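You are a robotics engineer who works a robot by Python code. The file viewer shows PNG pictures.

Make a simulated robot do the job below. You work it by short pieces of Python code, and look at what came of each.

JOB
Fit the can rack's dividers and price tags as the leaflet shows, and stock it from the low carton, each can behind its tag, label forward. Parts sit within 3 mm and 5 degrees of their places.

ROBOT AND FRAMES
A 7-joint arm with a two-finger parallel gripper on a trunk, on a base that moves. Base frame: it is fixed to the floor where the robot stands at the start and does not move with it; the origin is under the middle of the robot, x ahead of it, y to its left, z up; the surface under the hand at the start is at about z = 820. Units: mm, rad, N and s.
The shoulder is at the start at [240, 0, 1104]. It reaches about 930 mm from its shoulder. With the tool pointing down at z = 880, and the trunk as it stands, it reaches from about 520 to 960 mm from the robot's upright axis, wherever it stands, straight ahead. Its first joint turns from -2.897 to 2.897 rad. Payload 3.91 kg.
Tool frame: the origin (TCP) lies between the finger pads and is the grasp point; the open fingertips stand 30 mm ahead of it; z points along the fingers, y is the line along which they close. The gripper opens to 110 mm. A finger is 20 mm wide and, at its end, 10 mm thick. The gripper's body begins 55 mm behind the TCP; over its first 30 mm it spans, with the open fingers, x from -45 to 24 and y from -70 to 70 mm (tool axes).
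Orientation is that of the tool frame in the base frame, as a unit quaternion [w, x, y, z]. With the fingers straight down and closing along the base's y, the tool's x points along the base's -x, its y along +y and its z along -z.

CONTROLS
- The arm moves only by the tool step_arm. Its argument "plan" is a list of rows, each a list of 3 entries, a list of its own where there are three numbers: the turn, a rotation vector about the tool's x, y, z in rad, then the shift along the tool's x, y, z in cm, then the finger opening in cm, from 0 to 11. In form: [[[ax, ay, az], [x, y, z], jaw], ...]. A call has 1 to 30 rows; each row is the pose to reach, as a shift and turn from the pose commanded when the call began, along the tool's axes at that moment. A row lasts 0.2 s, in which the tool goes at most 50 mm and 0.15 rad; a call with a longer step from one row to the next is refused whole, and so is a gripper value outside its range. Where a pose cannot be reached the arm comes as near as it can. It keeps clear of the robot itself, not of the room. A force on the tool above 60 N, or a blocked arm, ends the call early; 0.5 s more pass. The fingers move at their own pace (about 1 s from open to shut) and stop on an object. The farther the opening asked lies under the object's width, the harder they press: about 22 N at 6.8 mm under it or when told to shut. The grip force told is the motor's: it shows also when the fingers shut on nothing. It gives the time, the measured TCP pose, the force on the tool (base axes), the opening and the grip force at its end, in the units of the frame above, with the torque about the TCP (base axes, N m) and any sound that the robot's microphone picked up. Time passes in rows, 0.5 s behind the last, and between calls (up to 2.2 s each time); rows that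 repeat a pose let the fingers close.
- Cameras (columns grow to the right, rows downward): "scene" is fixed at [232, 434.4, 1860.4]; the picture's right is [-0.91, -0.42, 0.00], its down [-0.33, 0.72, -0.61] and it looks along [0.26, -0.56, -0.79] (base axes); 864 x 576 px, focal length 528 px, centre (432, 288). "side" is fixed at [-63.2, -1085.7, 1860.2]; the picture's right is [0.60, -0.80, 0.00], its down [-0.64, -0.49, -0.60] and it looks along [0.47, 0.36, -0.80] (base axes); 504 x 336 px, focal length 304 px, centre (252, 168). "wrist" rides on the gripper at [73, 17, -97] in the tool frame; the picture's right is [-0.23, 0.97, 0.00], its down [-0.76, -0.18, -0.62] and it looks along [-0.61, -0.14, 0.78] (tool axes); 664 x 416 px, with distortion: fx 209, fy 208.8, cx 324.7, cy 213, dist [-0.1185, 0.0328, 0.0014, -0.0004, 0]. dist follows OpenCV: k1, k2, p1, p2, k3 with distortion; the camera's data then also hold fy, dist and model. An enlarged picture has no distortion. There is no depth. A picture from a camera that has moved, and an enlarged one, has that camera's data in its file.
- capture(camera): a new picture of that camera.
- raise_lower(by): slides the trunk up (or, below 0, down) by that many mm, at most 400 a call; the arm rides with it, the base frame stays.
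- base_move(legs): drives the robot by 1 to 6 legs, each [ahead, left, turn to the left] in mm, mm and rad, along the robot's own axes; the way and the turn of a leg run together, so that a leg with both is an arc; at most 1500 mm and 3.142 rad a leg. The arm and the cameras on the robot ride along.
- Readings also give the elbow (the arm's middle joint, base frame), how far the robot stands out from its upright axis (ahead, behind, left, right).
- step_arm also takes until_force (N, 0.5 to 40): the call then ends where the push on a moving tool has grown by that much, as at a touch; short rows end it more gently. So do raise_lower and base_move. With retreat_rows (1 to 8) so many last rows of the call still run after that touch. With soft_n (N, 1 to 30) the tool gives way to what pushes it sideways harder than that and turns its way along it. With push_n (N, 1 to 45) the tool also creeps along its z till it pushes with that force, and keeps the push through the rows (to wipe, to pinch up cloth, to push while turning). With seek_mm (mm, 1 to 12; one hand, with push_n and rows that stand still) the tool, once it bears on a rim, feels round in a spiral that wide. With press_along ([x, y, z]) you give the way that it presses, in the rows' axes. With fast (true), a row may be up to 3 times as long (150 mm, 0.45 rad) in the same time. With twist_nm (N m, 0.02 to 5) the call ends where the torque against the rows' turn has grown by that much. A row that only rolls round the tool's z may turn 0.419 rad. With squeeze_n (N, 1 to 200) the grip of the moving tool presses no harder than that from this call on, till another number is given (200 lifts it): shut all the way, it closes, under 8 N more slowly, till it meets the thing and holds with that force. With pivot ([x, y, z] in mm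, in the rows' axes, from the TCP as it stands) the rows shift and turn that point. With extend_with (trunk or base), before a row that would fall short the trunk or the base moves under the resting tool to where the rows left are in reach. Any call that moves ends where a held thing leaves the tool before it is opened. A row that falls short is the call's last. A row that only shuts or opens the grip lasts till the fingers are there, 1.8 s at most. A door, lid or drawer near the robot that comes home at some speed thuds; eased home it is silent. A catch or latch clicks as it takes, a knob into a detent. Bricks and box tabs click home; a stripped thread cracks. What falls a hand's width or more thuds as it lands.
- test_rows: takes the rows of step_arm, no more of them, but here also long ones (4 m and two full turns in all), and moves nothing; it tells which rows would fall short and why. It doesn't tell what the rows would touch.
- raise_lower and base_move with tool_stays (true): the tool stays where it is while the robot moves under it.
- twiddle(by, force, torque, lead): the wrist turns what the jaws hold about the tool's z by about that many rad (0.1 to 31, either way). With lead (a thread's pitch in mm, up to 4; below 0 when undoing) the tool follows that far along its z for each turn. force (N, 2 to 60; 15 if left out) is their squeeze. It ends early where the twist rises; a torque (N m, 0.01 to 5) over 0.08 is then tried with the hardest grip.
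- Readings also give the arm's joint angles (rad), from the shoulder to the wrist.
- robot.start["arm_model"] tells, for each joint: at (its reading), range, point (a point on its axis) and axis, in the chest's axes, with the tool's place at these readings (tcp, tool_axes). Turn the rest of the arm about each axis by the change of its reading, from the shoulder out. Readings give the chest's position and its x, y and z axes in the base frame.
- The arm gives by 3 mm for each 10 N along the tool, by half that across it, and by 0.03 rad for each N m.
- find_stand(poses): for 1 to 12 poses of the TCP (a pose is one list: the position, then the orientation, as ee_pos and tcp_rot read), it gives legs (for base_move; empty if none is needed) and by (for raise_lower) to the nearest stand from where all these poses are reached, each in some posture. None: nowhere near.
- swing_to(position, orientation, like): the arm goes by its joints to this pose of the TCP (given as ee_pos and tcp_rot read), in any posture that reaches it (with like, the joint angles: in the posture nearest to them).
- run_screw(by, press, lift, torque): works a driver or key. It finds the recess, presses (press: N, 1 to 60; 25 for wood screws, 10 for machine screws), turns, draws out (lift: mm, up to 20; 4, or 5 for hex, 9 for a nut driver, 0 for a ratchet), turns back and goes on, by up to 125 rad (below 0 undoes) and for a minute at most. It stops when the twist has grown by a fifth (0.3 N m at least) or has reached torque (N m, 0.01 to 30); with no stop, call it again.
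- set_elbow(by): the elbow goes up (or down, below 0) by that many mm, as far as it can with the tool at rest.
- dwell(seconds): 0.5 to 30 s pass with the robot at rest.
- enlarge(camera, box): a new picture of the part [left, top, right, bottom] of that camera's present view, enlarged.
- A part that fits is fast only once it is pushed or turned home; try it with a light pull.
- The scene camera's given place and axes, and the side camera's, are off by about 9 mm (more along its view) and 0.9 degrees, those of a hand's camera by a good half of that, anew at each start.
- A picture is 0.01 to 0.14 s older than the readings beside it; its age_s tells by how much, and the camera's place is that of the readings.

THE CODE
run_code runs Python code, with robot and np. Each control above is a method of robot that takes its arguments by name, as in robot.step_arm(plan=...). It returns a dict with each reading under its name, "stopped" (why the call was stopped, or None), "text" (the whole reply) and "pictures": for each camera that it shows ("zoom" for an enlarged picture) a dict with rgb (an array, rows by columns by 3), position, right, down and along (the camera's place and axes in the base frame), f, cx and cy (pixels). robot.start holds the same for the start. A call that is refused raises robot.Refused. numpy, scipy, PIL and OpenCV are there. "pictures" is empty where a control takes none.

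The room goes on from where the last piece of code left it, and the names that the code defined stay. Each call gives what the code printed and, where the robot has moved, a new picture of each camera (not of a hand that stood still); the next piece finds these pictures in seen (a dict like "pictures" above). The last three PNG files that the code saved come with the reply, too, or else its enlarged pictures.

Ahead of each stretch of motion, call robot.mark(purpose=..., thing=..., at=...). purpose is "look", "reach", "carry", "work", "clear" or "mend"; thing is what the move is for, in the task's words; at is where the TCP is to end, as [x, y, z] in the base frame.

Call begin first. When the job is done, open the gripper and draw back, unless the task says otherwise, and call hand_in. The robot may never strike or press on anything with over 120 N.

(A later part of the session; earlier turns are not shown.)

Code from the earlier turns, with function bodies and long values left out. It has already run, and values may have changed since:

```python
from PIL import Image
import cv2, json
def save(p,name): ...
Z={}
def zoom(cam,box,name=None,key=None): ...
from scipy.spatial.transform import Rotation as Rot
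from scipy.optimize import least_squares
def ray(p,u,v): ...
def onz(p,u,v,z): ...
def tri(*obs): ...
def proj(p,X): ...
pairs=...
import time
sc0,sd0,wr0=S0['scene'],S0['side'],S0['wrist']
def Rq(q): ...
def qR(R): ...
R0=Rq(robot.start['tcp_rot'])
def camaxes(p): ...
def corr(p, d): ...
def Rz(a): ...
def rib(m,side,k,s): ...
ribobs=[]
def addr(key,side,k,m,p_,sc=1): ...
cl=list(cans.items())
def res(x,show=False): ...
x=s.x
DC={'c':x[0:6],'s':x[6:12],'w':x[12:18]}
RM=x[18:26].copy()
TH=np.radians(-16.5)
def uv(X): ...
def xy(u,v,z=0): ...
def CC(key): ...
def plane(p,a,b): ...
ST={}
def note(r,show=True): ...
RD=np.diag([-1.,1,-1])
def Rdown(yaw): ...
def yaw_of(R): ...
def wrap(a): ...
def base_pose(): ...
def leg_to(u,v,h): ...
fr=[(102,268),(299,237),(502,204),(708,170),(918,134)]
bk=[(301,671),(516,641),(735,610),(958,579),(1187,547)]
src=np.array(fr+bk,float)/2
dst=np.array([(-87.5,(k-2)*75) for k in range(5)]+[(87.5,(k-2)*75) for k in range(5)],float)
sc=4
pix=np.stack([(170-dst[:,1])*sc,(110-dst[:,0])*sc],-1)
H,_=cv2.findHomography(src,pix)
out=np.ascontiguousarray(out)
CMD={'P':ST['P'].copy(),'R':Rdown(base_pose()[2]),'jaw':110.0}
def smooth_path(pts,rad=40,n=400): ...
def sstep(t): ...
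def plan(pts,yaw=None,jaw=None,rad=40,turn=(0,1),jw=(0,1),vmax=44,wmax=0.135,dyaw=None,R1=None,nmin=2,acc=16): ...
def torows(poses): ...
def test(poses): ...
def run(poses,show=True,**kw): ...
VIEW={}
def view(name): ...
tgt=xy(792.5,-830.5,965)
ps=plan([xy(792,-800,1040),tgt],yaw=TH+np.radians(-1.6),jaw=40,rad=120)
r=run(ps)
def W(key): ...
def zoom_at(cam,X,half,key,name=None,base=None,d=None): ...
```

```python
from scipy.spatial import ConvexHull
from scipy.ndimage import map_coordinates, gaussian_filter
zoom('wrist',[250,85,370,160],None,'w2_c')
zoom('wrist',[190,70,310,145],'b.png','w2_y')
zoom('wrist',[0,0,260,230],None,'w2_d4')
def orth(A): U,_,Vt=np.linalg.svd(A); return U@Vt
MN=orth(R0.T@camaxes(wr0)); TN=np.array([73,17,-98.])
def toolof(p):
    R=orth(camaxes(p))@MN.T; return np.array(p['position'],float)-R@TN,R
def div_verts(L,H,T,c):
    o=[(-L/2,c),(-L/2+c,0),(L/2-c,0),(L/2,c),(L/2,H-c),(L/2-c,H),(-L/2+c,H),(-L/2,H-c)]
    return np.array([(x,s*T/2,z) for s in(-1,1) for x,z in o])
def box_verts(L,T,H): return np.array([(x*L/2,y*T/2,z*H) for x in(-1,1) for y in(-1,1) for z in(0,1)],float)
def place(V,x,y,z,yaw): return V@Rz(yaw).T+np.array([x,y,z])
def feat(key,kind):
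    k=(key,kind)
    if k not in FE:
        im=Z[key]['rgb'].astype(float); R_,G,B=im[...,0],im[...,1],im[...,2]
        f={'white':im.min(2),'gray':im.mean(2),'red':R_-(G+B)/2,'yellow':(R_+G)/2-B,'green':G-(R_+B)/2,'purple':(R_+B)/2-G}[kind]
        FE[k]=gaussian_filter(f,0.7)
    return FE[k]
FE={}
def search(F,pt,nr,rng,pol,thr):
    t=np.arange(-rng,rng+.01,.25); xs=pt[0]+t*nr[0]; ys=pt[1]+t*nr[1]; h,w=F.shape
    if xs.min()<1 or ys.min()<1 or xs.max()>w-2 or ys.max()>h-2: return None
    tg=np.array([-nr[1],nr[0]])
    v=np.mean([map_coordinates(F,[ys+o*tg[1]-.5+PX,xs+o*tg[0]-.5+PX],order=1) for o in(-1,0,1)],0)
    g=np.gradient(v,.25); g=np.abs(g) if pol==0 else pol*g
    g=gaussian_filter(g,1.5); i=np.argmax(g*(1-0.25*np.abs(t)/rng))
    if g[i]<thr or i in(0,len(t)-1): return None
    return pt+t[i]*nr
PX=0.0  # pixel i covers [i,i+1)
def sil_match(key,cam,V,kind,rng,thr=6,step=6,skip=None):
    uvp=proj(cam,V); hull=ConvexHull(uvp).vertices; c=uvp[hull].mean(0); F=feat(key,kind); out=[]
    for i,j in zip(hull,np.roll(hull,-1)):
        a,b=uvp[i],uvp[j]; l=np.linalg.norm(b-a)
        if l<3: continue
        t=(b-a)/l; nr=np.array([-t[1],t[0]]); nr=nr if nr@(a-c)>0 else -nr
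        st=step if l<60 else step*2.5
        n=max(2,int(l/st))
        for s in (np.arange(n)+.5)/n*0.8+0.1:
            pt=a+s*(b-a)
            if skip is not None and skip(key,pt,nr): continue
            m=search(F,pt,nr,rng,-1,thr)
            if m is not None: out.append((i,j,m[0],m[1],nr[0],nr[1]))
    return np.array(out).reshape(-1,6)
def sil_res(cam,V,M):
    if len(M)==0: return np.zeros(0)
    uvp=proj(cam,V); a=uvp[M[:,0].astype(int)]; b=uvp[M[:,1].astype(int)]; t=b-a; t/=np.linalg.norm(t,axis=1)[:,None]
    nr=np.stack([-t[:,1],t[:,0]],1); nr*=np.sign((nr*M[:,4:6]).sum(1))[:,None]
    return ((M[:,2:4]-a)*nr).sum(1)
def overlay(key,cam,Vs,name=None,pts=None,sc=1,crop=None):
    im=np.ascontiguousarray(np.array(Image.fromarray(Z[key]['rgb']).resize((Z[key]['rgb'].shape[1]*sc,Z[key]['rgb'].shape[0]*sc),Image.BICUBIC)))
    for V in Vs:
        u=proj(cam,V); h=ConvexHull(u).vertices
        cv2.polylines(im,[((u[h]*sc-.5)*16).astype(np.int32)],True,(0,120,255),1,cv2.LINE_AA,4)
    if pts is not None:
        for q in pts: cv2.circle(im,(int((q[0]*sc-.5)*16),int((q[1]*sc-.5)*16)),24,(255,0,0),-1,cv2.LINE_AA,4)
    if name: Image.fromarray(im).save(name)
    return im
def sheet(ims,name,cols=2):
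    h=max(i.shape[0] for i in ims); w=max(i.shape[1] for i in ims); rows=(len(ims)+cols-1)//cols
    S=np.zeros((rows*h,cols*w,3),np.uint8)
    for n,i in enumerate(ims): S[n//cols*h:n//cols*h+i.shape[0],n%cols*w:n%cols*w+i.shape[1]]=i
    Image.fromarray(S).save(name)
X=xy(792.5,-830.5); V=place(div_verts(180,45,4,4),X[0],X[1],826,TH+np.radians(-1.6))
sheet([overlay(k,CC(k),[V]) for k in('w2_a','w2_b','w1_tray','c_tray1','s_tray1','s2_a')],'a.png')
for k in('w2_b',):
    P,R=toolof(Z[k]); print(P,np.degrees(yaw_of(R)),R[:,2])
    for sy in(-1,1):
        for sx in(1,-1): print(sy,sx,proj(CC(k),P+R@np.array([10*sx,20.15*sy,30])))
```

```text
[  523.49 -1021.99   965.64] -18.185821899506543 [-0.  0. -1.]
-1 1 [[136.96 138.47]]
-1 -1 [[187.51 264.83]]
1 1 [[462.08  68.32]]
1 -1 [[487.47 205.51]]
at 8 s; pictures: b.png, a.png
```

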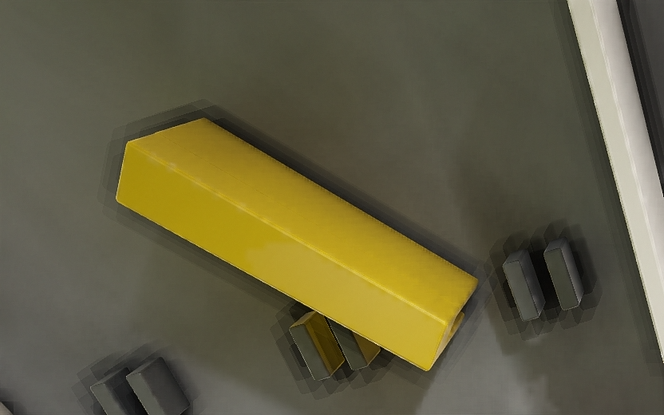

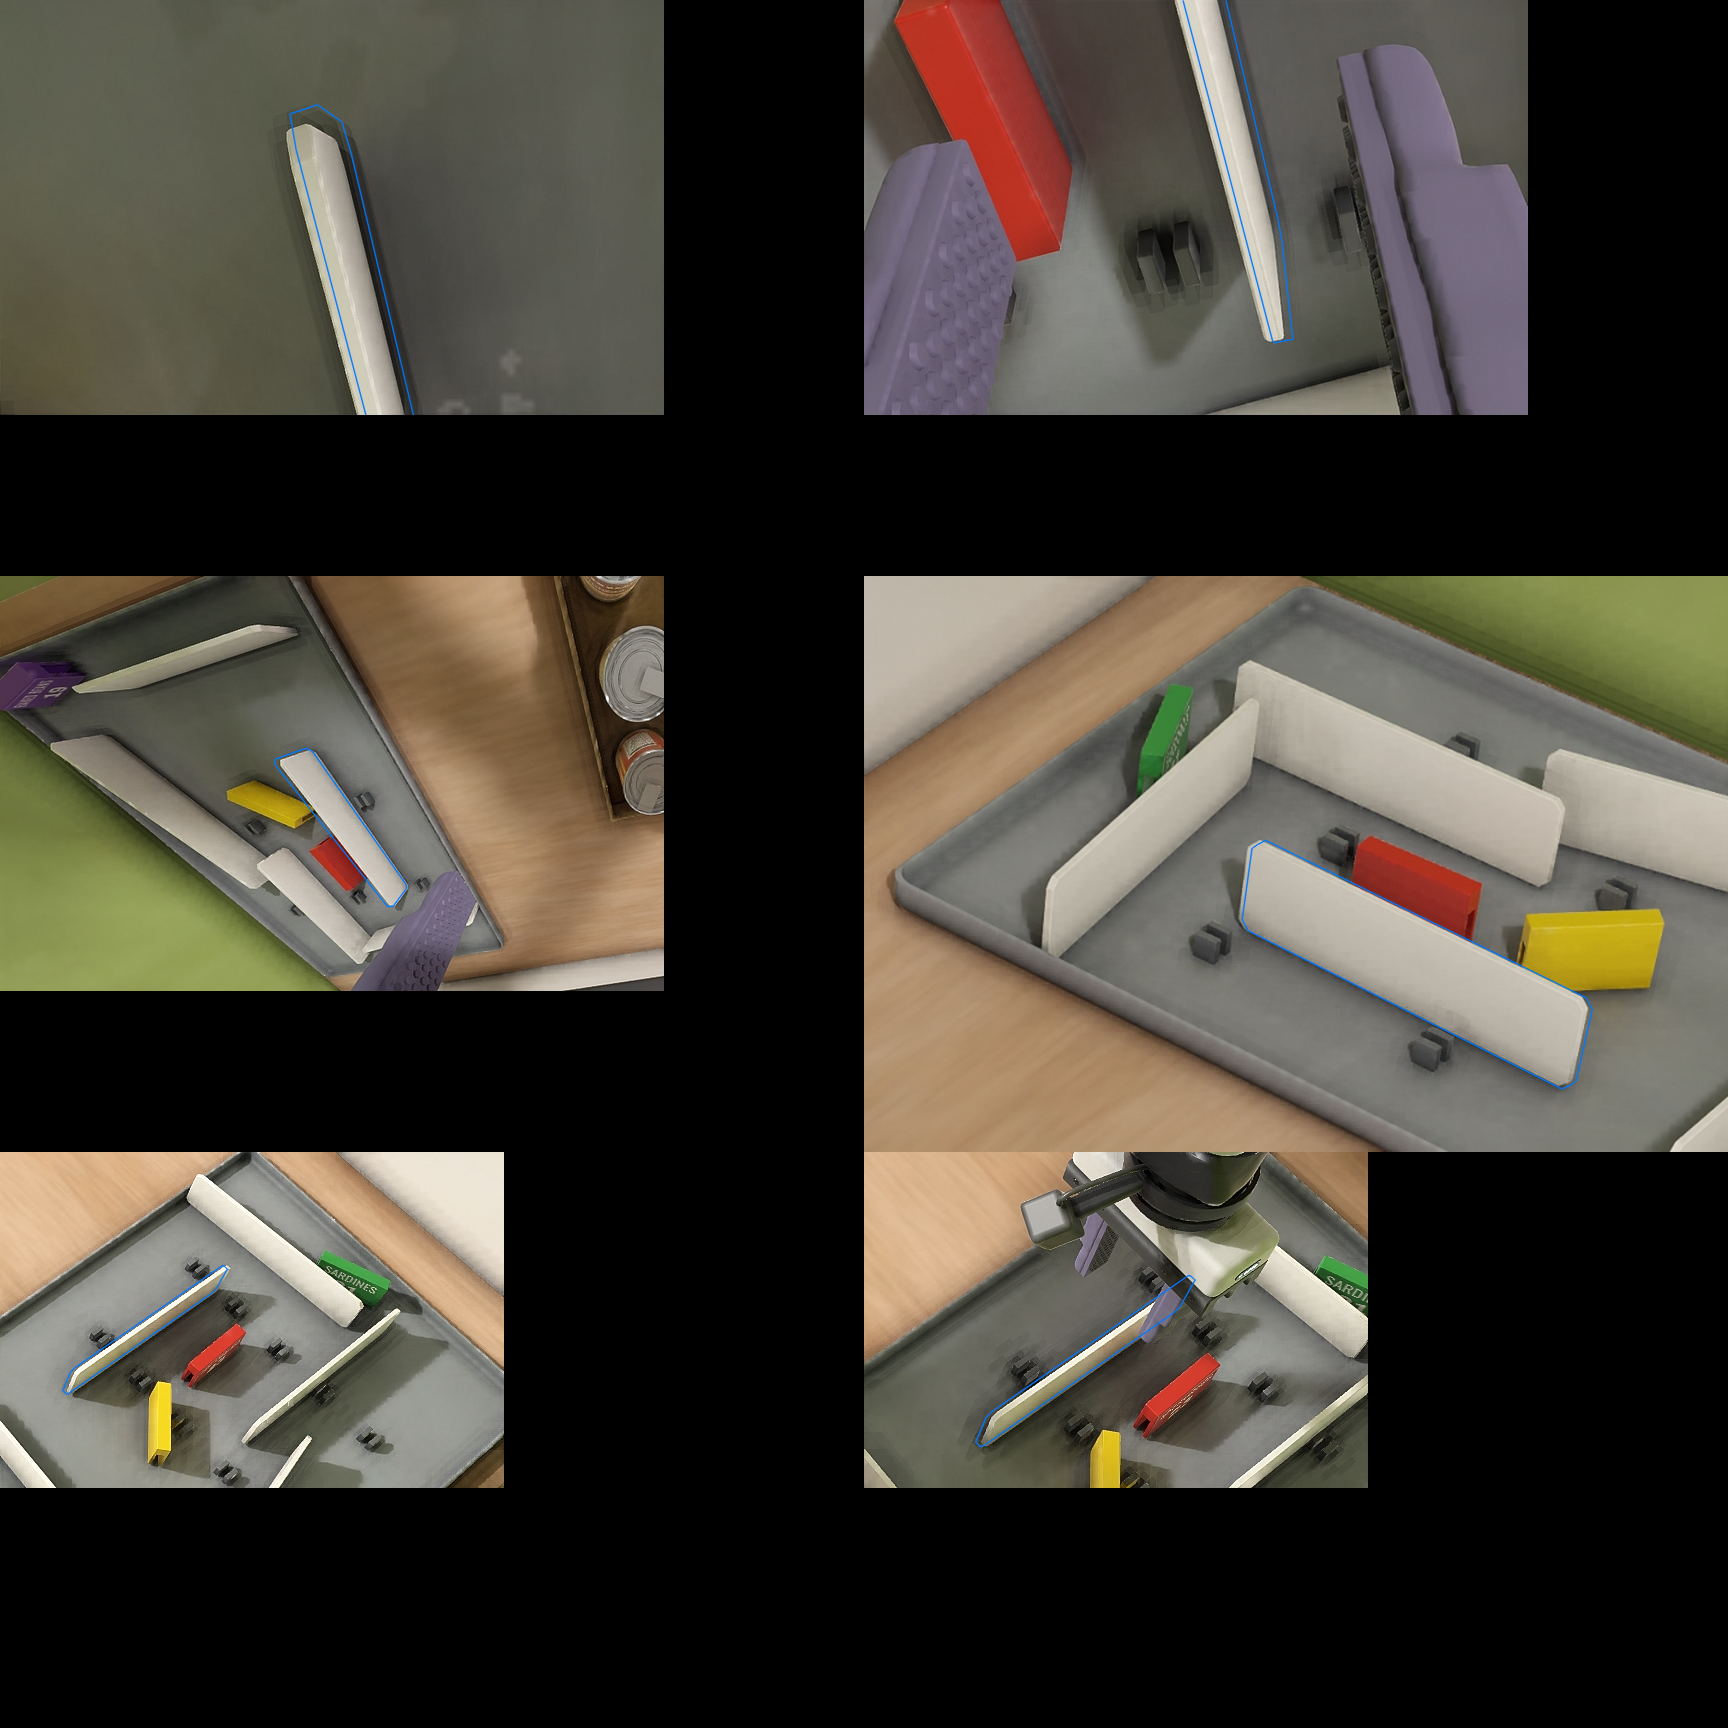

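```python
class Fit:
    def __init__(s): s.names={}; s.x=[]; s.mu=[]; s.sg=[]
    def add(s,n,v,sg,mu=None):
        v=np.atleast_1d(np.array(v,float)); i=len(s.x); s.names[n]=slice(i,i+len(v)); s.x+=list(v); s.mu+=list(v if mu is None else np.broadcast_to(mu,v.shape)); s.sg+=list(np.broadcast_to(sg,v.shape))
    def get(s,x=None):
        x=np.array(s.x) if x is None else x; return {n:x[sl] for n,sl in s.names.items()}
    def solve(s,f,loss='soft_l1',nfev=12):
        mu,sg=np.array(s.mu),np.array(s.sg)
        def rho(r):
            return np.sign(r)*np.sqrt(2.0*np.log1p(r*r/2.0)) if loss=='cauchy' else np.sign(r)*np.sqrt(2*(np.sqrt(1+r*r)-1))
        def g(x): return np.concatenate([rho(f(s.get(x))),(x-mu)/sg])
        o=least_squares(g,np.array(s.x),x_scale=np.minimum(sg,10),max_nfev=nfev,diff_step=None); s.x=list(o.x); s.o=o
        s.sd=s.get(np.sqrt(np.diag(np.linalg.inv(o.jac.T@o.jac)))); return s.get()
addr('c_r3','b',0,(456,55),(435,69));addr('c_r3','b',1,(277,174),(255,189));addr('c_r3','b',2,(90,301),(67,317));addr('c_r3','f',0,(738,392),(717,408));addr('c_r3','f',1,(557,529),(536,546))
F=Fit()
F.add('c',DC['c'],[5,5,8,.009,.009,.009],0);F.add('s',DC['s'],[5,5,8,.009,.009,.009],0);F.add('w',DC['w'],[3,3,4,.005,.005,.005],0)
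for v in('w0','w1','w2'): F.add('n'+v,np.zeros(6),[.4,.4,.4,.001,.001,.001])
F.add('rack',RM,[20,20,.1,5,2,5,10,10]); F.add('zc',906,10); F.add('cxy',x[27:51],20)
F.add('dd',[178,45,4,4],[10,5,1,2]); F.add('z0',826,8); F.add('td',[60,11,35],[5,3,5])
ends={k:tri((CC('c_tray'),*a),(CC('s_tray'),*b))[0] for k,(a,b) in pairs.items()}
for i in range(1,6):
    a,b=ends['D%da'%i],ends['D%db'%i]; F.add('D%d'%i,[*((a+b)/2)[:2],np.arctan2(*(a-b)[1::-1])],[20,20,.2])
def tagp(a,b):
    A=onz(CC('c_tray'),*a,861);B=onz(CC('c_tray'),*b,861); return [*((A+B)/2)[:2],np.arctan2(*(A-B)[1::-1])]
for n,(a,b) in {'green':((203,168),(222,131)),'red':((338,228),(409,255)),'yellow':((442,277),(526,274)),'purple':((720,313),(753,259))}.items(): F.add(n,tagp(a,b),[20,20,.3])
F.add('fin',[10,0.5,30,45],[.5,1,1,1.5])
fing2=[('w_fl',1,-1,0,(378,89)),('w_fl',-1,-1,0,(417,155)),('w_fr',1,1,0,(187,81)),('w_fr',-1,1,0,(190,170)),('w2_b',1,-1,1,(101,140)),('w2_b',-1,-1,1,(152,262)),('w2_b',1,1,1,(474,57))]
def vname(key):
    if key[0]!='w': return None
    return 'w0' if key.startswith('w_') else key.split('_')[0]
def camof(key,g):
    c=corr(Z[key],g[key[0]])
    v=vname(key)
    return corr(c,g['n'+v]) if v and 'n'+v in g else c
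def shape(n,g):
    if n[0]=='D': return place(div_verts(*g['dd']),g[n][0],g[n][1],g['z0'][0],g[n][2])
    return place(box_verts(*g['td']),g[n][0],g[n][1],g['z0'][0],g[n][2])
parts=['D1','D2','D3','D4','D5','green','red','yellow','purple']
keys=['w2_a','w2_b','w2_c','w2_y','w2_d4','w1_tray','c_tray1','c_tray2','s_tray1','s_tray']
def matches(g,rng):
    MM={}
    for key in keys:
        cam=camof(key,g)
        for n in parts:
            V=shape(n,g)
            if ((V-cam['position'])@cam['along']).min()<30: continue
            mmpx=np.linalg.norm(V.mean(0)-cam['position'])/cam['f']
            M=sil_match(key,cam,V,'white' if n[0]=='D' else n,max(2.5,rng/mmpx),thr=7,step=8)
            if len(M)>2: MM[key,n]=M
    return MM
def fres(g,MM):
    C={k:camof(k,g) for k in set([o[0] for o in ribobs]+keys+['c_cart','s_cart'])}; r=[]
    for key,side,k,s_,uv_ in ribobs: r.append((proj(C[key],rib(g['rack'],side,k,s_))[0]-uv_)/0.8)
    for key,sx,sy,o,uv_ in fing2:
        P,R=toolof(Z[key]); f=g['fin']; op=(110.3,f[3])[o]
        r.append((proj(corr(Z[key],g['w']),P+R@np.array([sx*f[0],sy*(op/2+f[1]),f[2]]))[0]-uv_)/2.0)
    X=np.c_[g['cxy'].reshape(12,2),np.full(12,g['zc'][0])]
    r.append((proj(C['c_cart'],X)-np.array([a for n,(a,b) in cl])).ravel()/1.0); r.append((proj(C['s_cart'],X)-np.array([b for n,(a,b) in cl])).ravel()/0.8)
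    S={n:shape(n,g) for n in parts}
    for (key,n),M in MM.items(): r.append(sil_res(C[key],S[n],M)/1.5)
    return np.concatenate(r)
t0=time.time(); g=F.get()
for rng in(5,3,2):
    MM=matches(g,rng); g=F.solve(lambda g:fres(g,MM),'cauchy',6); print(time.time()-t0,F.o.cost,sum(len(m) for m in MM.values()))
np.set_printoptions(precision=4)
for n in g:
    if n!='cxy': print(n,g[n],'+-',F.sd[n])
sheet([overlay(k,camof(k,g),[shape(n,g) for n in parts if ((shape(n,g)-Z[k]['position'])@Z[k]['along']).min()>30]) for k in('w2_a','w2_b','w1_tray','w2_d4','s_tray1','w2_y')],'a.png')
sheet([overlay(k,camof(k,g),[shape(n,g) for n in parts]) for k in('c_tray1','c_tray2')],'b.png')
```

```text
4.983794450759888 486.6589654807741 1180
8.064171552658081 133.8780547003947 1280
12.6013503074646 88.46591042765306 1282
c [ 7.9194 -4.5915 -5.9737 -0.0041 -0.0017  0.0075] +- [1.3797 1.3446 1.7773 0.0008 0.0008 0.0008]
s [-1.9493 -5.991  -0.2832 -0.0057 -0.0009 -0.0058] +- [1.7313 2.2109 1.6357 0.0015 0.0013 0.001 ]
w [ 3.7738 -4.931   3.5875 -0.0001 -0.0053  0.0074] +- [0.2058 0.6287 1.671  0.0015 0.0011 0.0011]
nw0 [-0.0312  0.119  -0.1032 -0.0006  0.0001  0.0011] +- [0.3935 0.3848 0.3854 0.0009 0.0009 0.0008]
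nw1 [-0.0523  0.0314 -0.2271  0.0003 -0.0006 -0.0004] +- [0.3471 0.3518 0.3523 0.0009 0.0008 0.0008]
nw2 [ 0.0922 -0.1734  0.3735  0.0002  0.0003 -0.0004] +- [0.3684 0.3613 0.3507 0.0009 0.0008 0.0008]
rack [784.6909 183.6247  -0.4007  74.8994   4.4121  87.68   852.819  868.6085] +- [1.1421 0.6482 0.0009 0.1188 0.0416 0.1291 1.722  1.7078]
zc [905.5789] +- [1.6274]
dd [180.9508  44.2517   3.783    3.7574] +- [0.2624 0.136  0.0755 0.1782]
z0 [823.6964] +- [1.6363]
td [59.3221 10.7689 33.3764] +- [0.1309 0.1164 0.1909]
D1 [  664.6933 -1072.182      1.3714] +- [0.928  0.8058 0.0022]
D2 [  526.0403 -1022.5104    -0.3176] +- [0.8563 0.6809 0.0013]
D3 [  577.1593 -1160.6983    -0.2955] +- [0.912  0.7999 0.0025]
D4 [  418.644  -1167.2833    -0.0732] +- [0.8811 0.7798 0.0026]
D5 [ 352.5424 -999.2423    1.2657] +- [0.829  0.7342 0.0017]
green [  683.5005 -1142.0423     1.6757] +- [0.9745 0.9012 0.0108]
red [  540.045  -1078.2972    -0.2558] +- [0.8726 0.7244 0.0044]
yellow [  456.1222 -1070.6066     0.4788] +- [0.8446 0.7071 0.0032]
purple [  291.6807 -1141.0873     1.4467] +- [0.8688 0.8983 0.0085]
fin [ 9.7822  0.7361 29.7849 45.2178] +- [0.1863 0.6216 0.9412 0.7942]
at 8 s; pictures: a.png, b.png
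```

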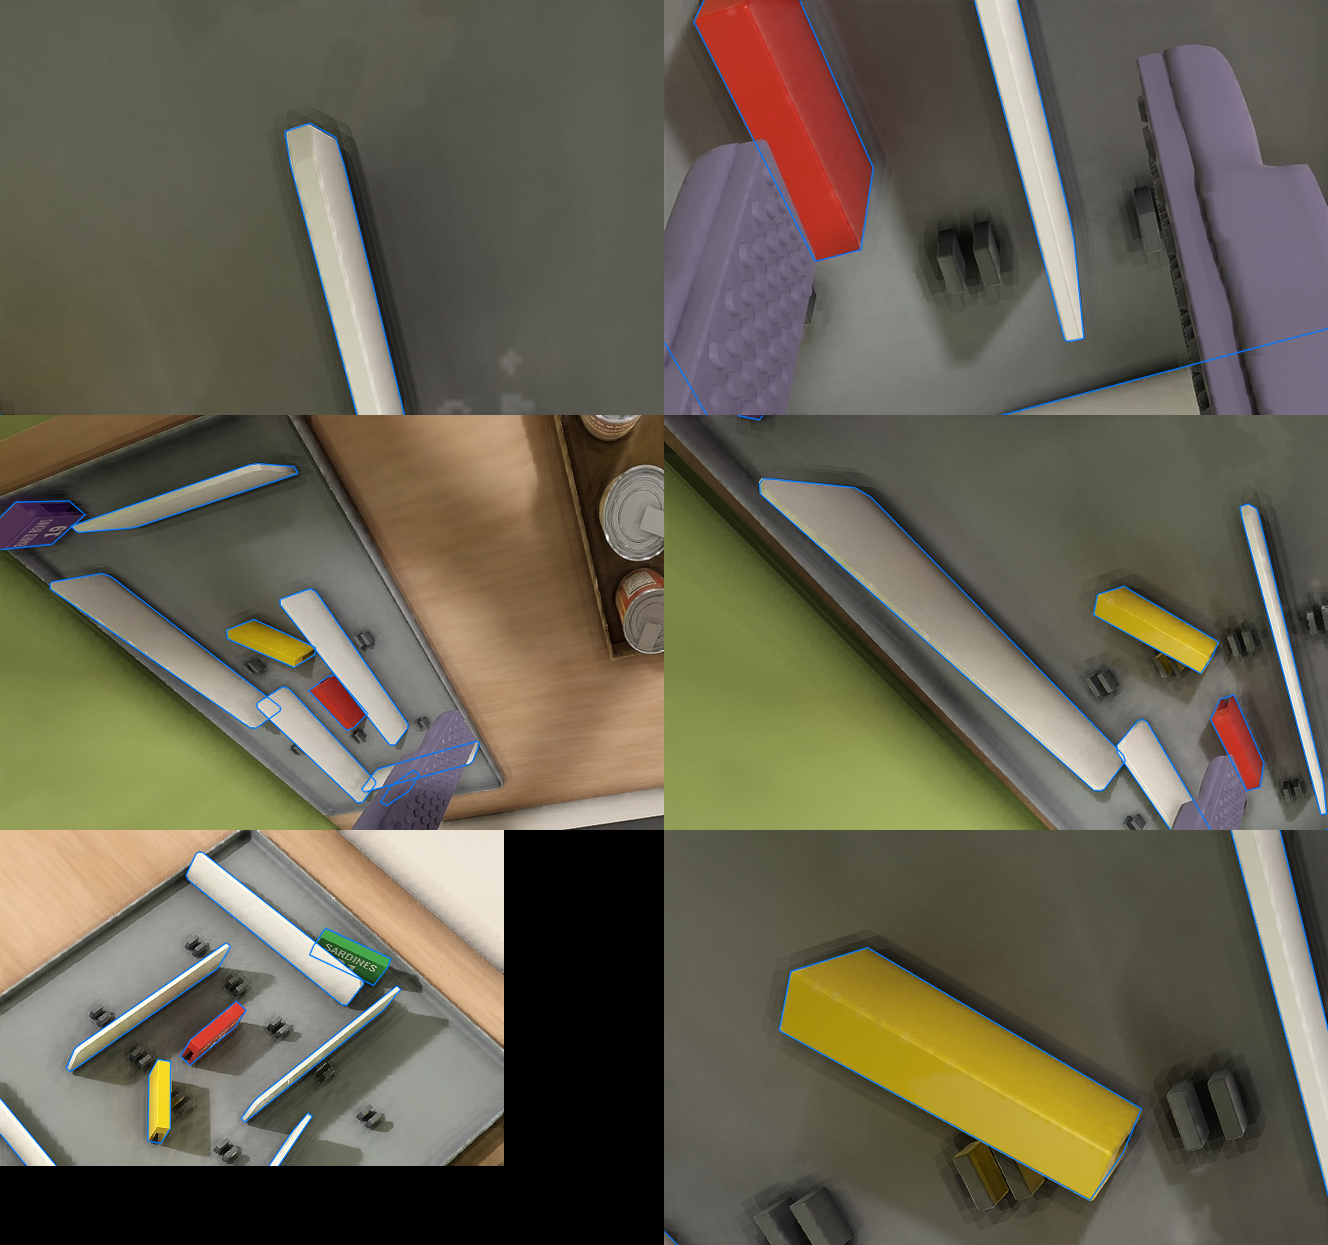

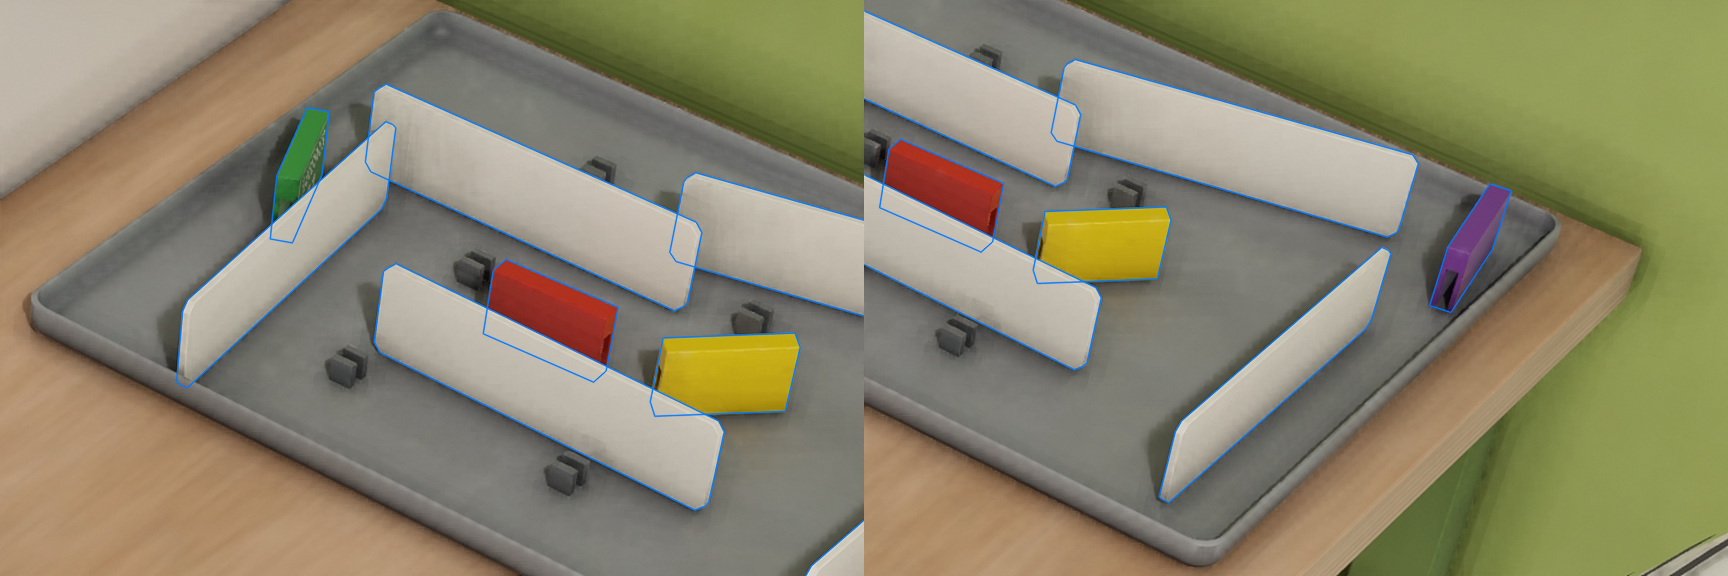

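```python
np.set_printoptions(precision=2)
G=F.get(); DC={k:G[k].copy() for k in 'csw'}; RM=G['rack'].copy()
def sync(p=None):
    p=p or robot.capture(camera='wrist')['pictures']['wrist']; P,R=toolof(p)
    print('sync: cam-cmd',P-CMD['P'],np.degrees(Rot.from_matrix(R@CMD['R'].T).as_rotvec()),' cam-meas',P-ST['P'])
    CMD['P'],CMD['R']=P,R
def setjaw(ps,j,i=0):
    return [(P,R,(j if n>=i else jj)) for n,(P,R,jj) in enumerate(ps)]
def hold(ps,j,n=1): P,R,_=ps[-1] if ps else (CMD['P'],CMD['R'],0); return ps+[(P,R,j)]*n
sync()
tgt=np.array([*G['D2'][:2],872.])
ps=setjaw(plan([tgt+[0,0,40],tgt],R1=Rdown(G['D2'][2]),turn=(0,.5),rad=20,vmax=35),26)
ps=hold(hold(ps,26,1),0,1)
robot.mark(purpose='reach',thing='divider',at=tgt.tolist())
r=run(ps); print(r['text']); view('w3'); print(toolof(Z['w3'])[0]-tgt)
```

```text
sync: cam-cmd [-0.5  -0.61  0.64] [ 0.03  0.04 -0.09]  cam-meas [ 0.49 -1.09  0.14]
t 10.2 P [  524.8 -1022.8   871. ] uv [ 793.68 -831.63  871.  ] yaw -18.06 tilt [0.02 0.11] F [0.2, -0.1, -0.3] T [-0.02, 0.07, 0.01] open 3.3 grip 22.0 stop None 
   q [-0.407, 1.648, 1.703, 1.808, 1.527, 1.426, 1.778] elbow [ 693.93 -489.26 1128.8 ] base [-60.8, -605.0, -0.279] chest [71.1, -646.2, 1102.9] {}
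   meas-cmd [-1.24 -0.29 -1.  ] [ 0.11 -0.02  0.14]
t: 10.2
ee_pos: [524.8, -1022.8, 871.0]
tcp_rot: [0.0, 0.157, 0.988, 0.001]
force: [0.2, -0.1, -0.3]
mean force: [-0.09, 0.22, 0.12]
wrist_torque: [-0.02, 0.07, 0.01]
opening: 3.3
gripper_force: 22.0
joint angles: [-0.407, 1.648, 1.703, 1.808, 1.527, 1.426, 1.778]
elbow: [526.4, -666.2, 1128.8]
joints allow a turn about the tool's z of: [1.222, -4.887]
trunk travel left (down, up): [-619.0, 63.0]
robot x, y, heading: [-60.8, -605.0, -0.279]
stands out: [727.0, 340.0, 340.0, 340.0]
chest position: [71.1, -646.2, 1102.9]
chest axes: [[0.9597, -0.2811, 0.0], [0.2811, 0.9597, 0.0], [0.0, 0.0, 1.0]]
w3 cam in tool (meas) [ 73.09  17.82 -99.14] (cmd) [ 74.19  16.78 -98.2 ]
[-1.12  0.19  0.24]
at 10 s; pictures: scene, wrist, side
```

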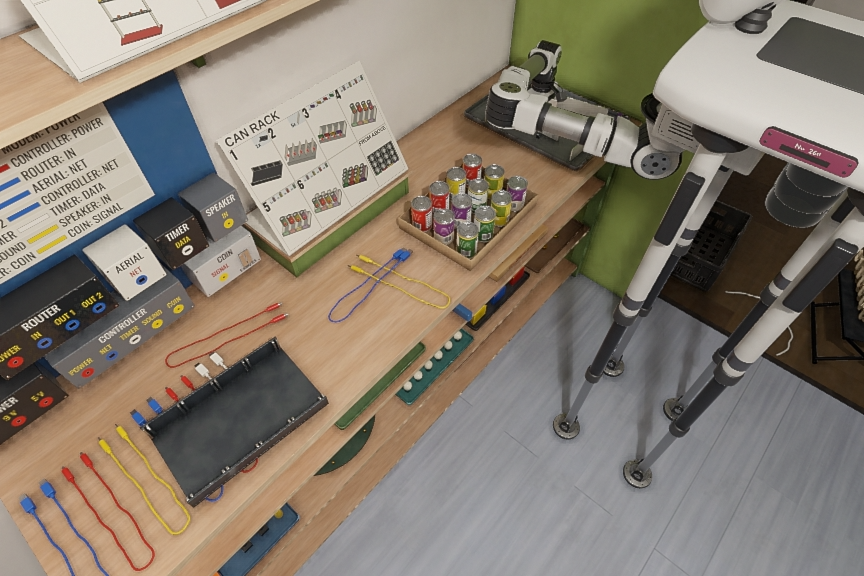

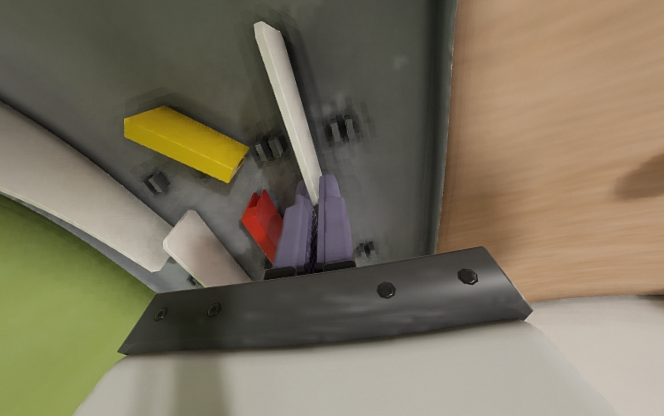

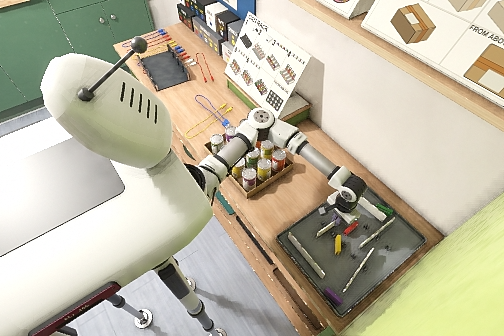

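```python
zoom('wrist',[215,5,335,80],None,'w3_a')
zoom('wrist',[245,75,365,150],None,'w3_b')
zoom('wrist',[260,150,380,225],'b.png','w3_c')
zoom('wrist',[110,90,270,190],None,'w3_y')
zoom('wrist',[0,80,300,300],None,'w3_d')
F.add('nw3',np.zeros(6),[.4,.4,.4,.001,.001,.001])
keys+=['w3_a','w3_b','w3_y','w3_d']
# the gripped divider gets its own pose, in the tool frame: x,y,z, rotvec
F.add('H3',np.zeros(6),[3,.15,3,.003,.01,.003],[0,0,0,0,0,0])
def held_div(p,h,dd):
    P,R=toolof(p); V=div_verts(*dd)-[0,0,dd[1]+4]; V=V@RD.T   # top edge 4 mm below the TCP
    return (V@Rot.from_rotvec(h[3:]).as_matrix().T+h[:3])@R.T+P
_shape=shape
def matches(g,rng):
    MM={}
    for key in keys:
        cam=camof(key,g)
        for n in parts:
            V=shape(n,g)
            if key.startswith('w3') and n=='D2': V=held_div(Z[key],g['H3'],g['dd']); n='H3'; c_=corr(Z[key],g['w'])
            else: c_=cam
            if ((V-cam['position'])@cam['along']).min()<30: continue
            mmpx=np.linalg.norm(V.mean(0)-cam['position'])/cam['f']
            M=sil_match(key,c_,V,'white' if n[0] in 'DH' else n,max(2.5,rng/mmpx),thr=7,step=8)
            if len(M)>2: MM[key,n]=M
    return MM
_fres=fres
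def fres2(g,MM):
    r=[_fres(g,{k:v for k,v in MM.items() if k[1][0]!='H'})]
    for (key,n),M in MM.items():
        if n[0]=='H': r.append(sil_res(corr(Z[key],g['w']),held_div(Z[key],g[n],g['dd']),M)/1.5)
    return np.concatenate(r)
g=F.get()
for rng in(3,2):
    MM=matches(g,rng); g=F.solve(lambda g:fres2(g,MM),'cauchy',6); print(F.o.cost,sum(len(m) for m in MM.values()))
np.set_printoptions(precision=4)
for n in g:
    if n!='cxy': print(n,g[n],'+-',F.sd[n])
sheet([overlay(k,corr(Z[k],g['w']),[held_div(Z[k],g['H3'],g['dd'])]) for k in('w3_a','w3_b')]+[overlay(k,camof(k,g),[shape(n,g) for n in parts if ((shape(n,g)-Z[k]['position'])@Z[k]['along']).min()>30]) for k in('w3_y','w3_d')],'a.png')
```

```text
139.15984678162314 1593
123.79888853105439 1604
c [ 6.9833 -4.191  -5.2506 -0.0039 -0.001   0.0079] +- [1.2874 1.2889 1.6074 0.0008 0.0008 0.0007]
s [-2.2556 -6.3827  0.2359 -0.0062 -0.0008 -0.0051] +- [1.6517 2.1512 1.4674 0.0015 0.0012 0.001 ]
w [ 3.8237 -4.8823  4.2615  0.0011 -0.0059  0.0079] +- [0.1862 0.5929 1.3725 0.0013 0.001  0.0009]
nw0 [-0.0896  0.2056 -0.1396 -0.0009  0.0001  0.0011] +- [0.3919 0.3823 0.3844 0.0009 0.0008 0.0008]
nw1 [-0.0693 -0.0065 -0.3983  0.0004 -0.001  -0.0004] +- [0.3414 0.3459 0.3444 0.0008 0.0008 0.0008]
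nw2 [ 0.1064 -0.5186 -0.2005  0.0002  0.0001 -0.0003] +- [0.2918 0.2947 0.2849 0.0008 0.0008 0.0008]
rack [784.9011 183.3191  -0.4013  74.8622   4.4098  87.6541 852.4038 868.0929] +- [0.988  0.6256 0.0008 0.1146 0.0416 0.1255 1.4822 1.4681]
zc [905.2563] +- [1.3851]
dd [180.864   44.3507   3.7377   3.7752] +- [0.2371 0.1091 0.0675 0.1481]
z0 [823.5101] +- [1.3726]
td [59.2983 10.7787 33.3629] +- [0.1085 0.0914 0.1454]
D1 [  664.0519 -1071.9256     1.3708] +- [0.7449 0.6522 0.0021]
D2 [  525.6104 -1022.3182    -0.3186] +- [0.6873 0.5158 0.0013]
D3 [  576.5827 -1160.4879    -0.2959] +- [0.7298 0.6179 0.0023]
D4 [  418.0463 -1167.0047    -0.0747] +- [0.7043 0.6002 0.0024]
D5 [ 352.1286 -999.0139    1.2649] +- [0.6699 0.603  0.0017]
green [  682.8917 -1141.9159     1.6745] +- [0.7958 0.7452 0.0107]
red [  539.5191 -1078.0823    -0.2572] +- [0.6989 0.5509 0.0042]
yellow [  455.6741 -1070.3292     0.4776] +- [0.6738 0.534  0.0024]
purple [  291.278  -1140.8037     1.4476] +- [0.7054 0.765  0.0085]
fin [ 9.7295  0.5375 29.8716 45.4305] +- [0.1743 0.5169 0.9038 0.7022]
nw3 [ 0.04    0.2866  0.7685  0.0001  0.0008 -0.0002] +- [0.2959 0.2952 0.2877 0.0009 0.0009 0.0008]
H3 [ 0.2988  0.0169 -1.2798 -0.0016 -0.0122 -0.0015] +- [0.8322 0.1394 1.1771 0.0021 0.0047 0.0014]
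at 10 s; pictures: b.png, a.png
```

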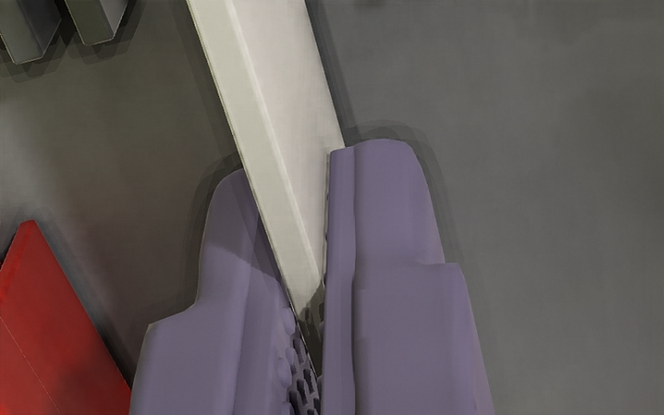

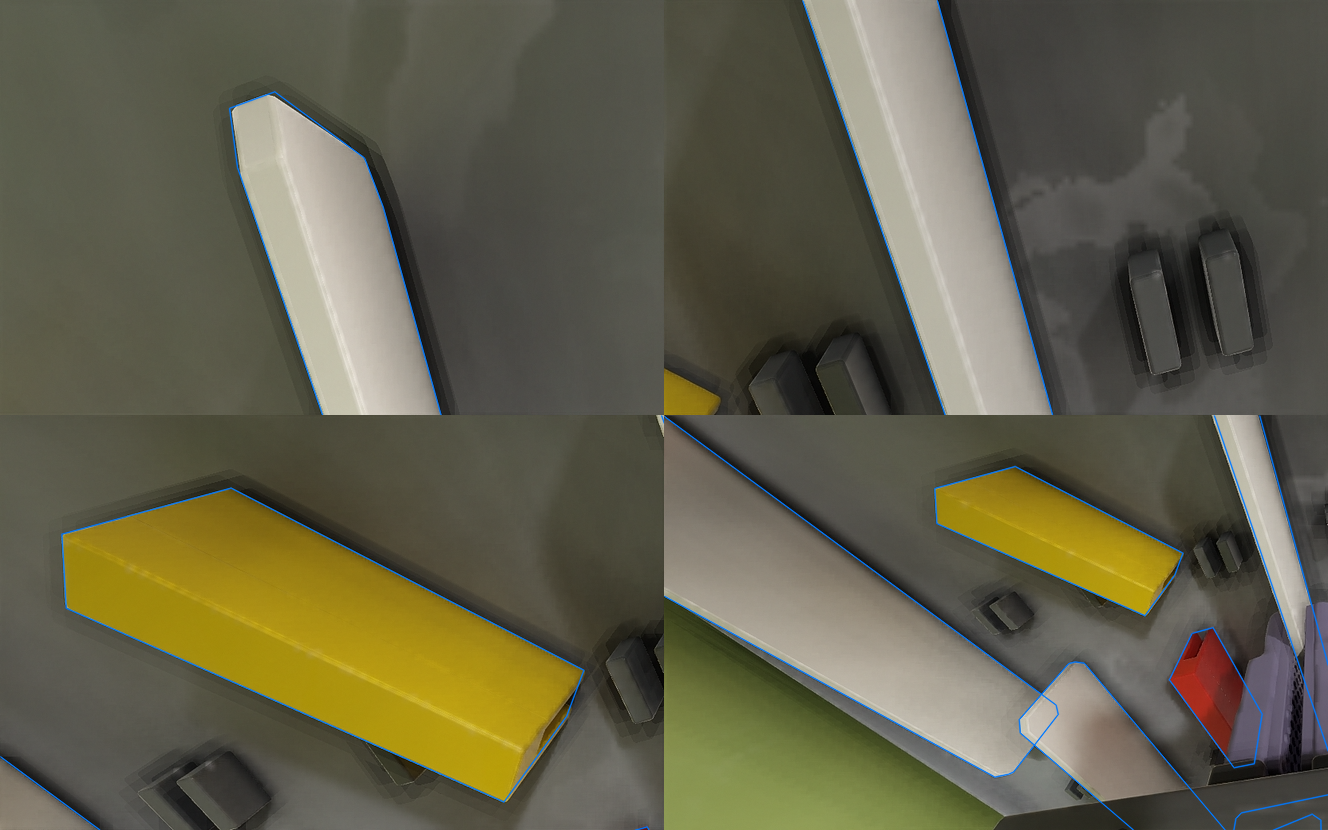

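```python
np.set_printoptions(precision=2)
G=F.get(); DC={k:G[k].copy() for k in 'csw'}; RM=G['rack'].copy()
def attach(p,P,R):
    p['rep']=(np.array(p['position']),camaxes(p)); A=R@MN
    p['position']=P+R@TN; p['right'],p['down'],p['along']=A.T; return p
# put the views of this stand on the commanded poses
CMD['P']=CMD['P']+[-0.3,0,-0.5]
d23=np.array([*G['D2'][:2],872.])
P3=CMD['P'].copy(); R3=CMD['R'].copy()
P2s,R2s=toolof(Z['w2'])
P2=P2s+[-0.3,0,-0.5]; P1=P2+(VIEW['w1']['cP']-VIEW['w2']['cP'])
for k in Z:
    if k[0]=='w' and 'rep' not in Z[k]:
        v=vname(k)
        if v=='w3': attach(Z[k],P3,R3)
        elif v=='w2': attach(Z[k],P2,R2s)
        elif v=='w1': attach(Z[k],P1,R2s@VIEW['w2']['cR'].T@VIEW['w1']['cR'])
print(P1,P2,P3)
_zoom=zoom
def zoom(cam,box,name=None,key=None):
    p=_zoom(cam,box,name,key)
    if cam=='wrist': attach(p,CMD['P'].copy(),CMD['R'].copy())
    return p
DEV=[]
def view(name):
    p=robot.capture(camera='wrist')['pictures']['wrist']; Pc,Rc=toolof(p); Z[name]=attach(p,CMD['P'].copy(),CMD['R'].copy())
    VIEW[name]={'P':ST['P'].copy(),'R':ST['R'].copy(),'cP':CMD['P'].copy(),'cR':CMD['R'].copy(),'open':ST['open'],'q':ST['r']['joint angles'],'Pc':Pc,'Rc':Rc}
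    print(name,'cam-cmd',Pc-CMD['P'],np.degrees(Rot.from_matrix(Rc@CMD['R'].T).as_rotvec()),'meas-cmd',ST['P']-CMD['P'])
    return p
def drive(u,v,h=TH):
    b0=base_pose(); leg=leg_to(u,v,h); r=note(robot.base_move(legs=[leg]))
    if r['stopped']: print(r['text'])
    b1=base_pose(); D=Rz(b1[2]-b0[2])
    CMD['R']=D@CMD['R']; Pp=np.array([*b1[:2],0])+D@(CMD['P']-np.array([*b0[:2],0]))
    Pc,Rc=toolof(robot.capture(camera='wrist')['pictures']['wrist'])
    CMD['P']=np.array([*((Pp+Pc+ST['P'])/3)[:2],CMD['P'][2]])
    print('base at',uv(b1[:2]),np.degrees(b1[2]),'spread',Pp-CMD['P'],Pc-CMD['P'],ST['P']-CMD['P']); return r
def rackpt(a,b,z,m=None):
    m=RM if m is None else m; return np.array([m[0],m[1],0])+Rz(m[2])@np.array([a,b,z])
slot=rackpt(0,0,990); su=uv(slot); vb=su[1]-150
b=uv(base_pose()[:2]); mid=xy(su[0]+b[0]-110,su[1]-(vb-b[1]),990)
ps=plan([[*CMD['P'][:2],990],mid],yaw=RM[2],turn=(.2,1),rad=65); print(len(ps)); test(ps)
robot.mark(purpose='carry',thing='divider',at=rackpt(0,0,874).tolist())
r=run(ps)
if not r['stopped'] and r['opening']>2: drive(110,vb); view('w4')
```

```text
[ 577.   -751.21 1080.14] [  523.19 -1021.99   965.14] [  525.74 -1022.51   871.5 ]
14
every row is in reach
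t 13.5 P [ 543.2 -630.6  989.3] uv [ 699.93 -450.35  989.3 ] yaw -23.07 tilt [ 0.22 -0.05] F [0.3, -0.7, -0.7] T [-0.01, 0.0, 0.0] open 3.2 grip 21.8 stop None 
   q [-1.511, 1.67, 1.358, 2.203, 1.365, 1.679, 2.546] elbow [ 404.33 -241.82 1147.4 ] base [-60.8, -605.1, -0.279] chest [70.7, -645.7, 1104.9] {}
   meas-cmd [-2.05  0.05 -0.7 ] [-0.05 -0.22 -0.08]
t 20.4 P [785.3 185.7 989.2] uv [700.22 401.09 989.2 ] yaw -23.32 tilt [ 0.2  -0.16] F [-0.8, 0.1, -0.1] T [0.0, -0.03, -0.03] open 3.2 grip 21.9 stop None 
   q [-1.511, 1.67, 1.358, 2.201, 1.365, 1.679, 2.545] elbow [ 406.76  608.38 1146.4 ] base [180.9, 214.9, -0.29] chest [313.5, 173.0, 1104.7] {}
base at [111.16 255.19   0.  ] -16.61198933824926 spread [ 1.57 -0.06  0.  ] [-0.31  0.1   1.3 ] [-1.25 -0.03 -0.8 ]
w4 cam-cmd [-0.31  0.1   1.3 ] [-0.26 -0.19 -0.15] meas-cmd [-1.25 -0.03 -0.8 ]
at 20 s; pictures: scene, wrist, side
```

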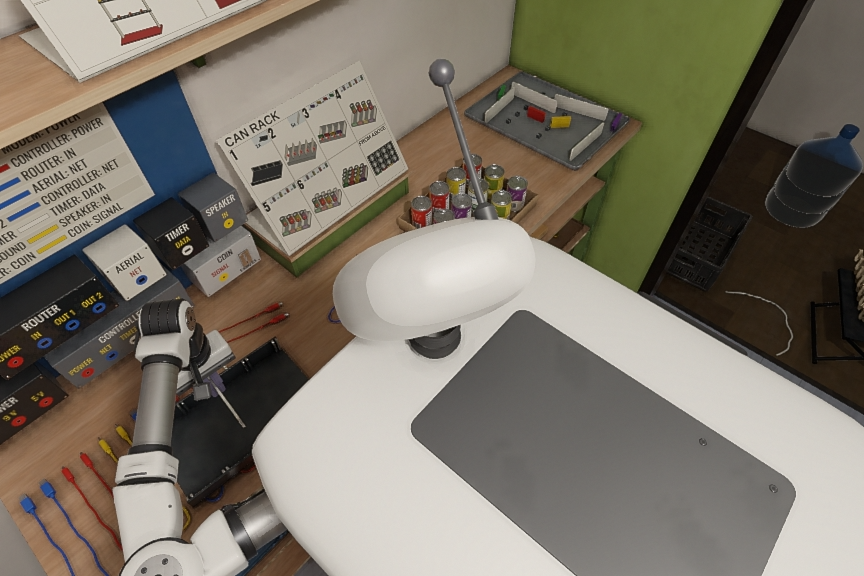

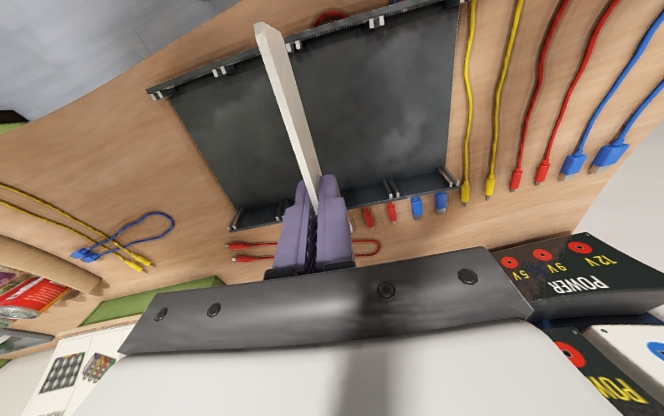

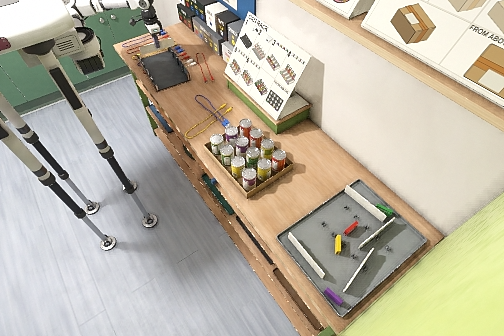

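```python
def ribzooms(v,m=None,half=42):
    m=RM if m is None else m; out=[]; cam=corr(Z[v],DC['w'])
    for side in 'fb':
        for k in range(5):
            c=proj(cam,(rib(m,side,k,1)+rib(m,side,k,-1))/2)[0]
            if not(5<c[0]<659 and 3<c[1]<410): continue
            zoom_at('wrist',(rib(m,side,k,1)+rib(m,side,k,-1))/2,half,f'{v}_{side}{k}',base=Z[v]); out.append((f'{v}_{side}{k}',side,k))
    return out
def ribsheet(lst,name,m=None,cams=None,cols=3,hw=110,hh=80,sc=2,extra=None):
    m=RM if m is None else m; ims=[]
    for key,side,k in lst:
        cam=CC(key) if cams is None else cams[key]; u=proj(cam,[rib(m,side,k,-1),rib(m,side,k,1)]); c=u.mean(0).astype(int)
        im=Z[key]['rgb']; x0=int(np.clip(c[0]-hw,0,im.shape[1]-2*hw)); y0=int(np.clip(c[1]-hh,0,im.shape[0]-2*hh))
        t=cv2.resize(np.ascontiguousarray(im[y0:y0+2*hh,x0:x0+2*hw]),None,fx=sc,fy=sc,interpolation=cv2.INTER_CUBIC)
        for q in u: cv2.circle(t,(int(((q[0]-x0)*sc-.5)*16),int(((q[1]-y0)*sc-.5)*16)),30,(255,0,0),-1,cv2.LINE_AA,4)
        if extra is not None:
            for V in extra(side,k):
                q=proj(cam,V); cv2.polylines(t,[(((q-[x0,y0])*sc-.5)*16).astype(np.int32)],True,(0,200,255),1,cv2.LINE_AA,4)
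        cv2.putText(t,f'{key} {x0},{y0}',(4,16),0,.5,(255,255,0),1); ims.append(t)
    sheet(ims,name,cols)
L4=ribzooms('w4',half=55); ribsheet(L4,'a.png')
zoom('wrist',[215,5,335,80],'b.png','w4_a'); zoom('wrist',[245,75,365,150],None,'w4_b')
overlay('w4_a',CC('w4_a'),[held_div(Z['w4_a'],G['H3'],G['dd'])],'b.png');
```

```text
at 20 s; pictures: a.png, b.png
```

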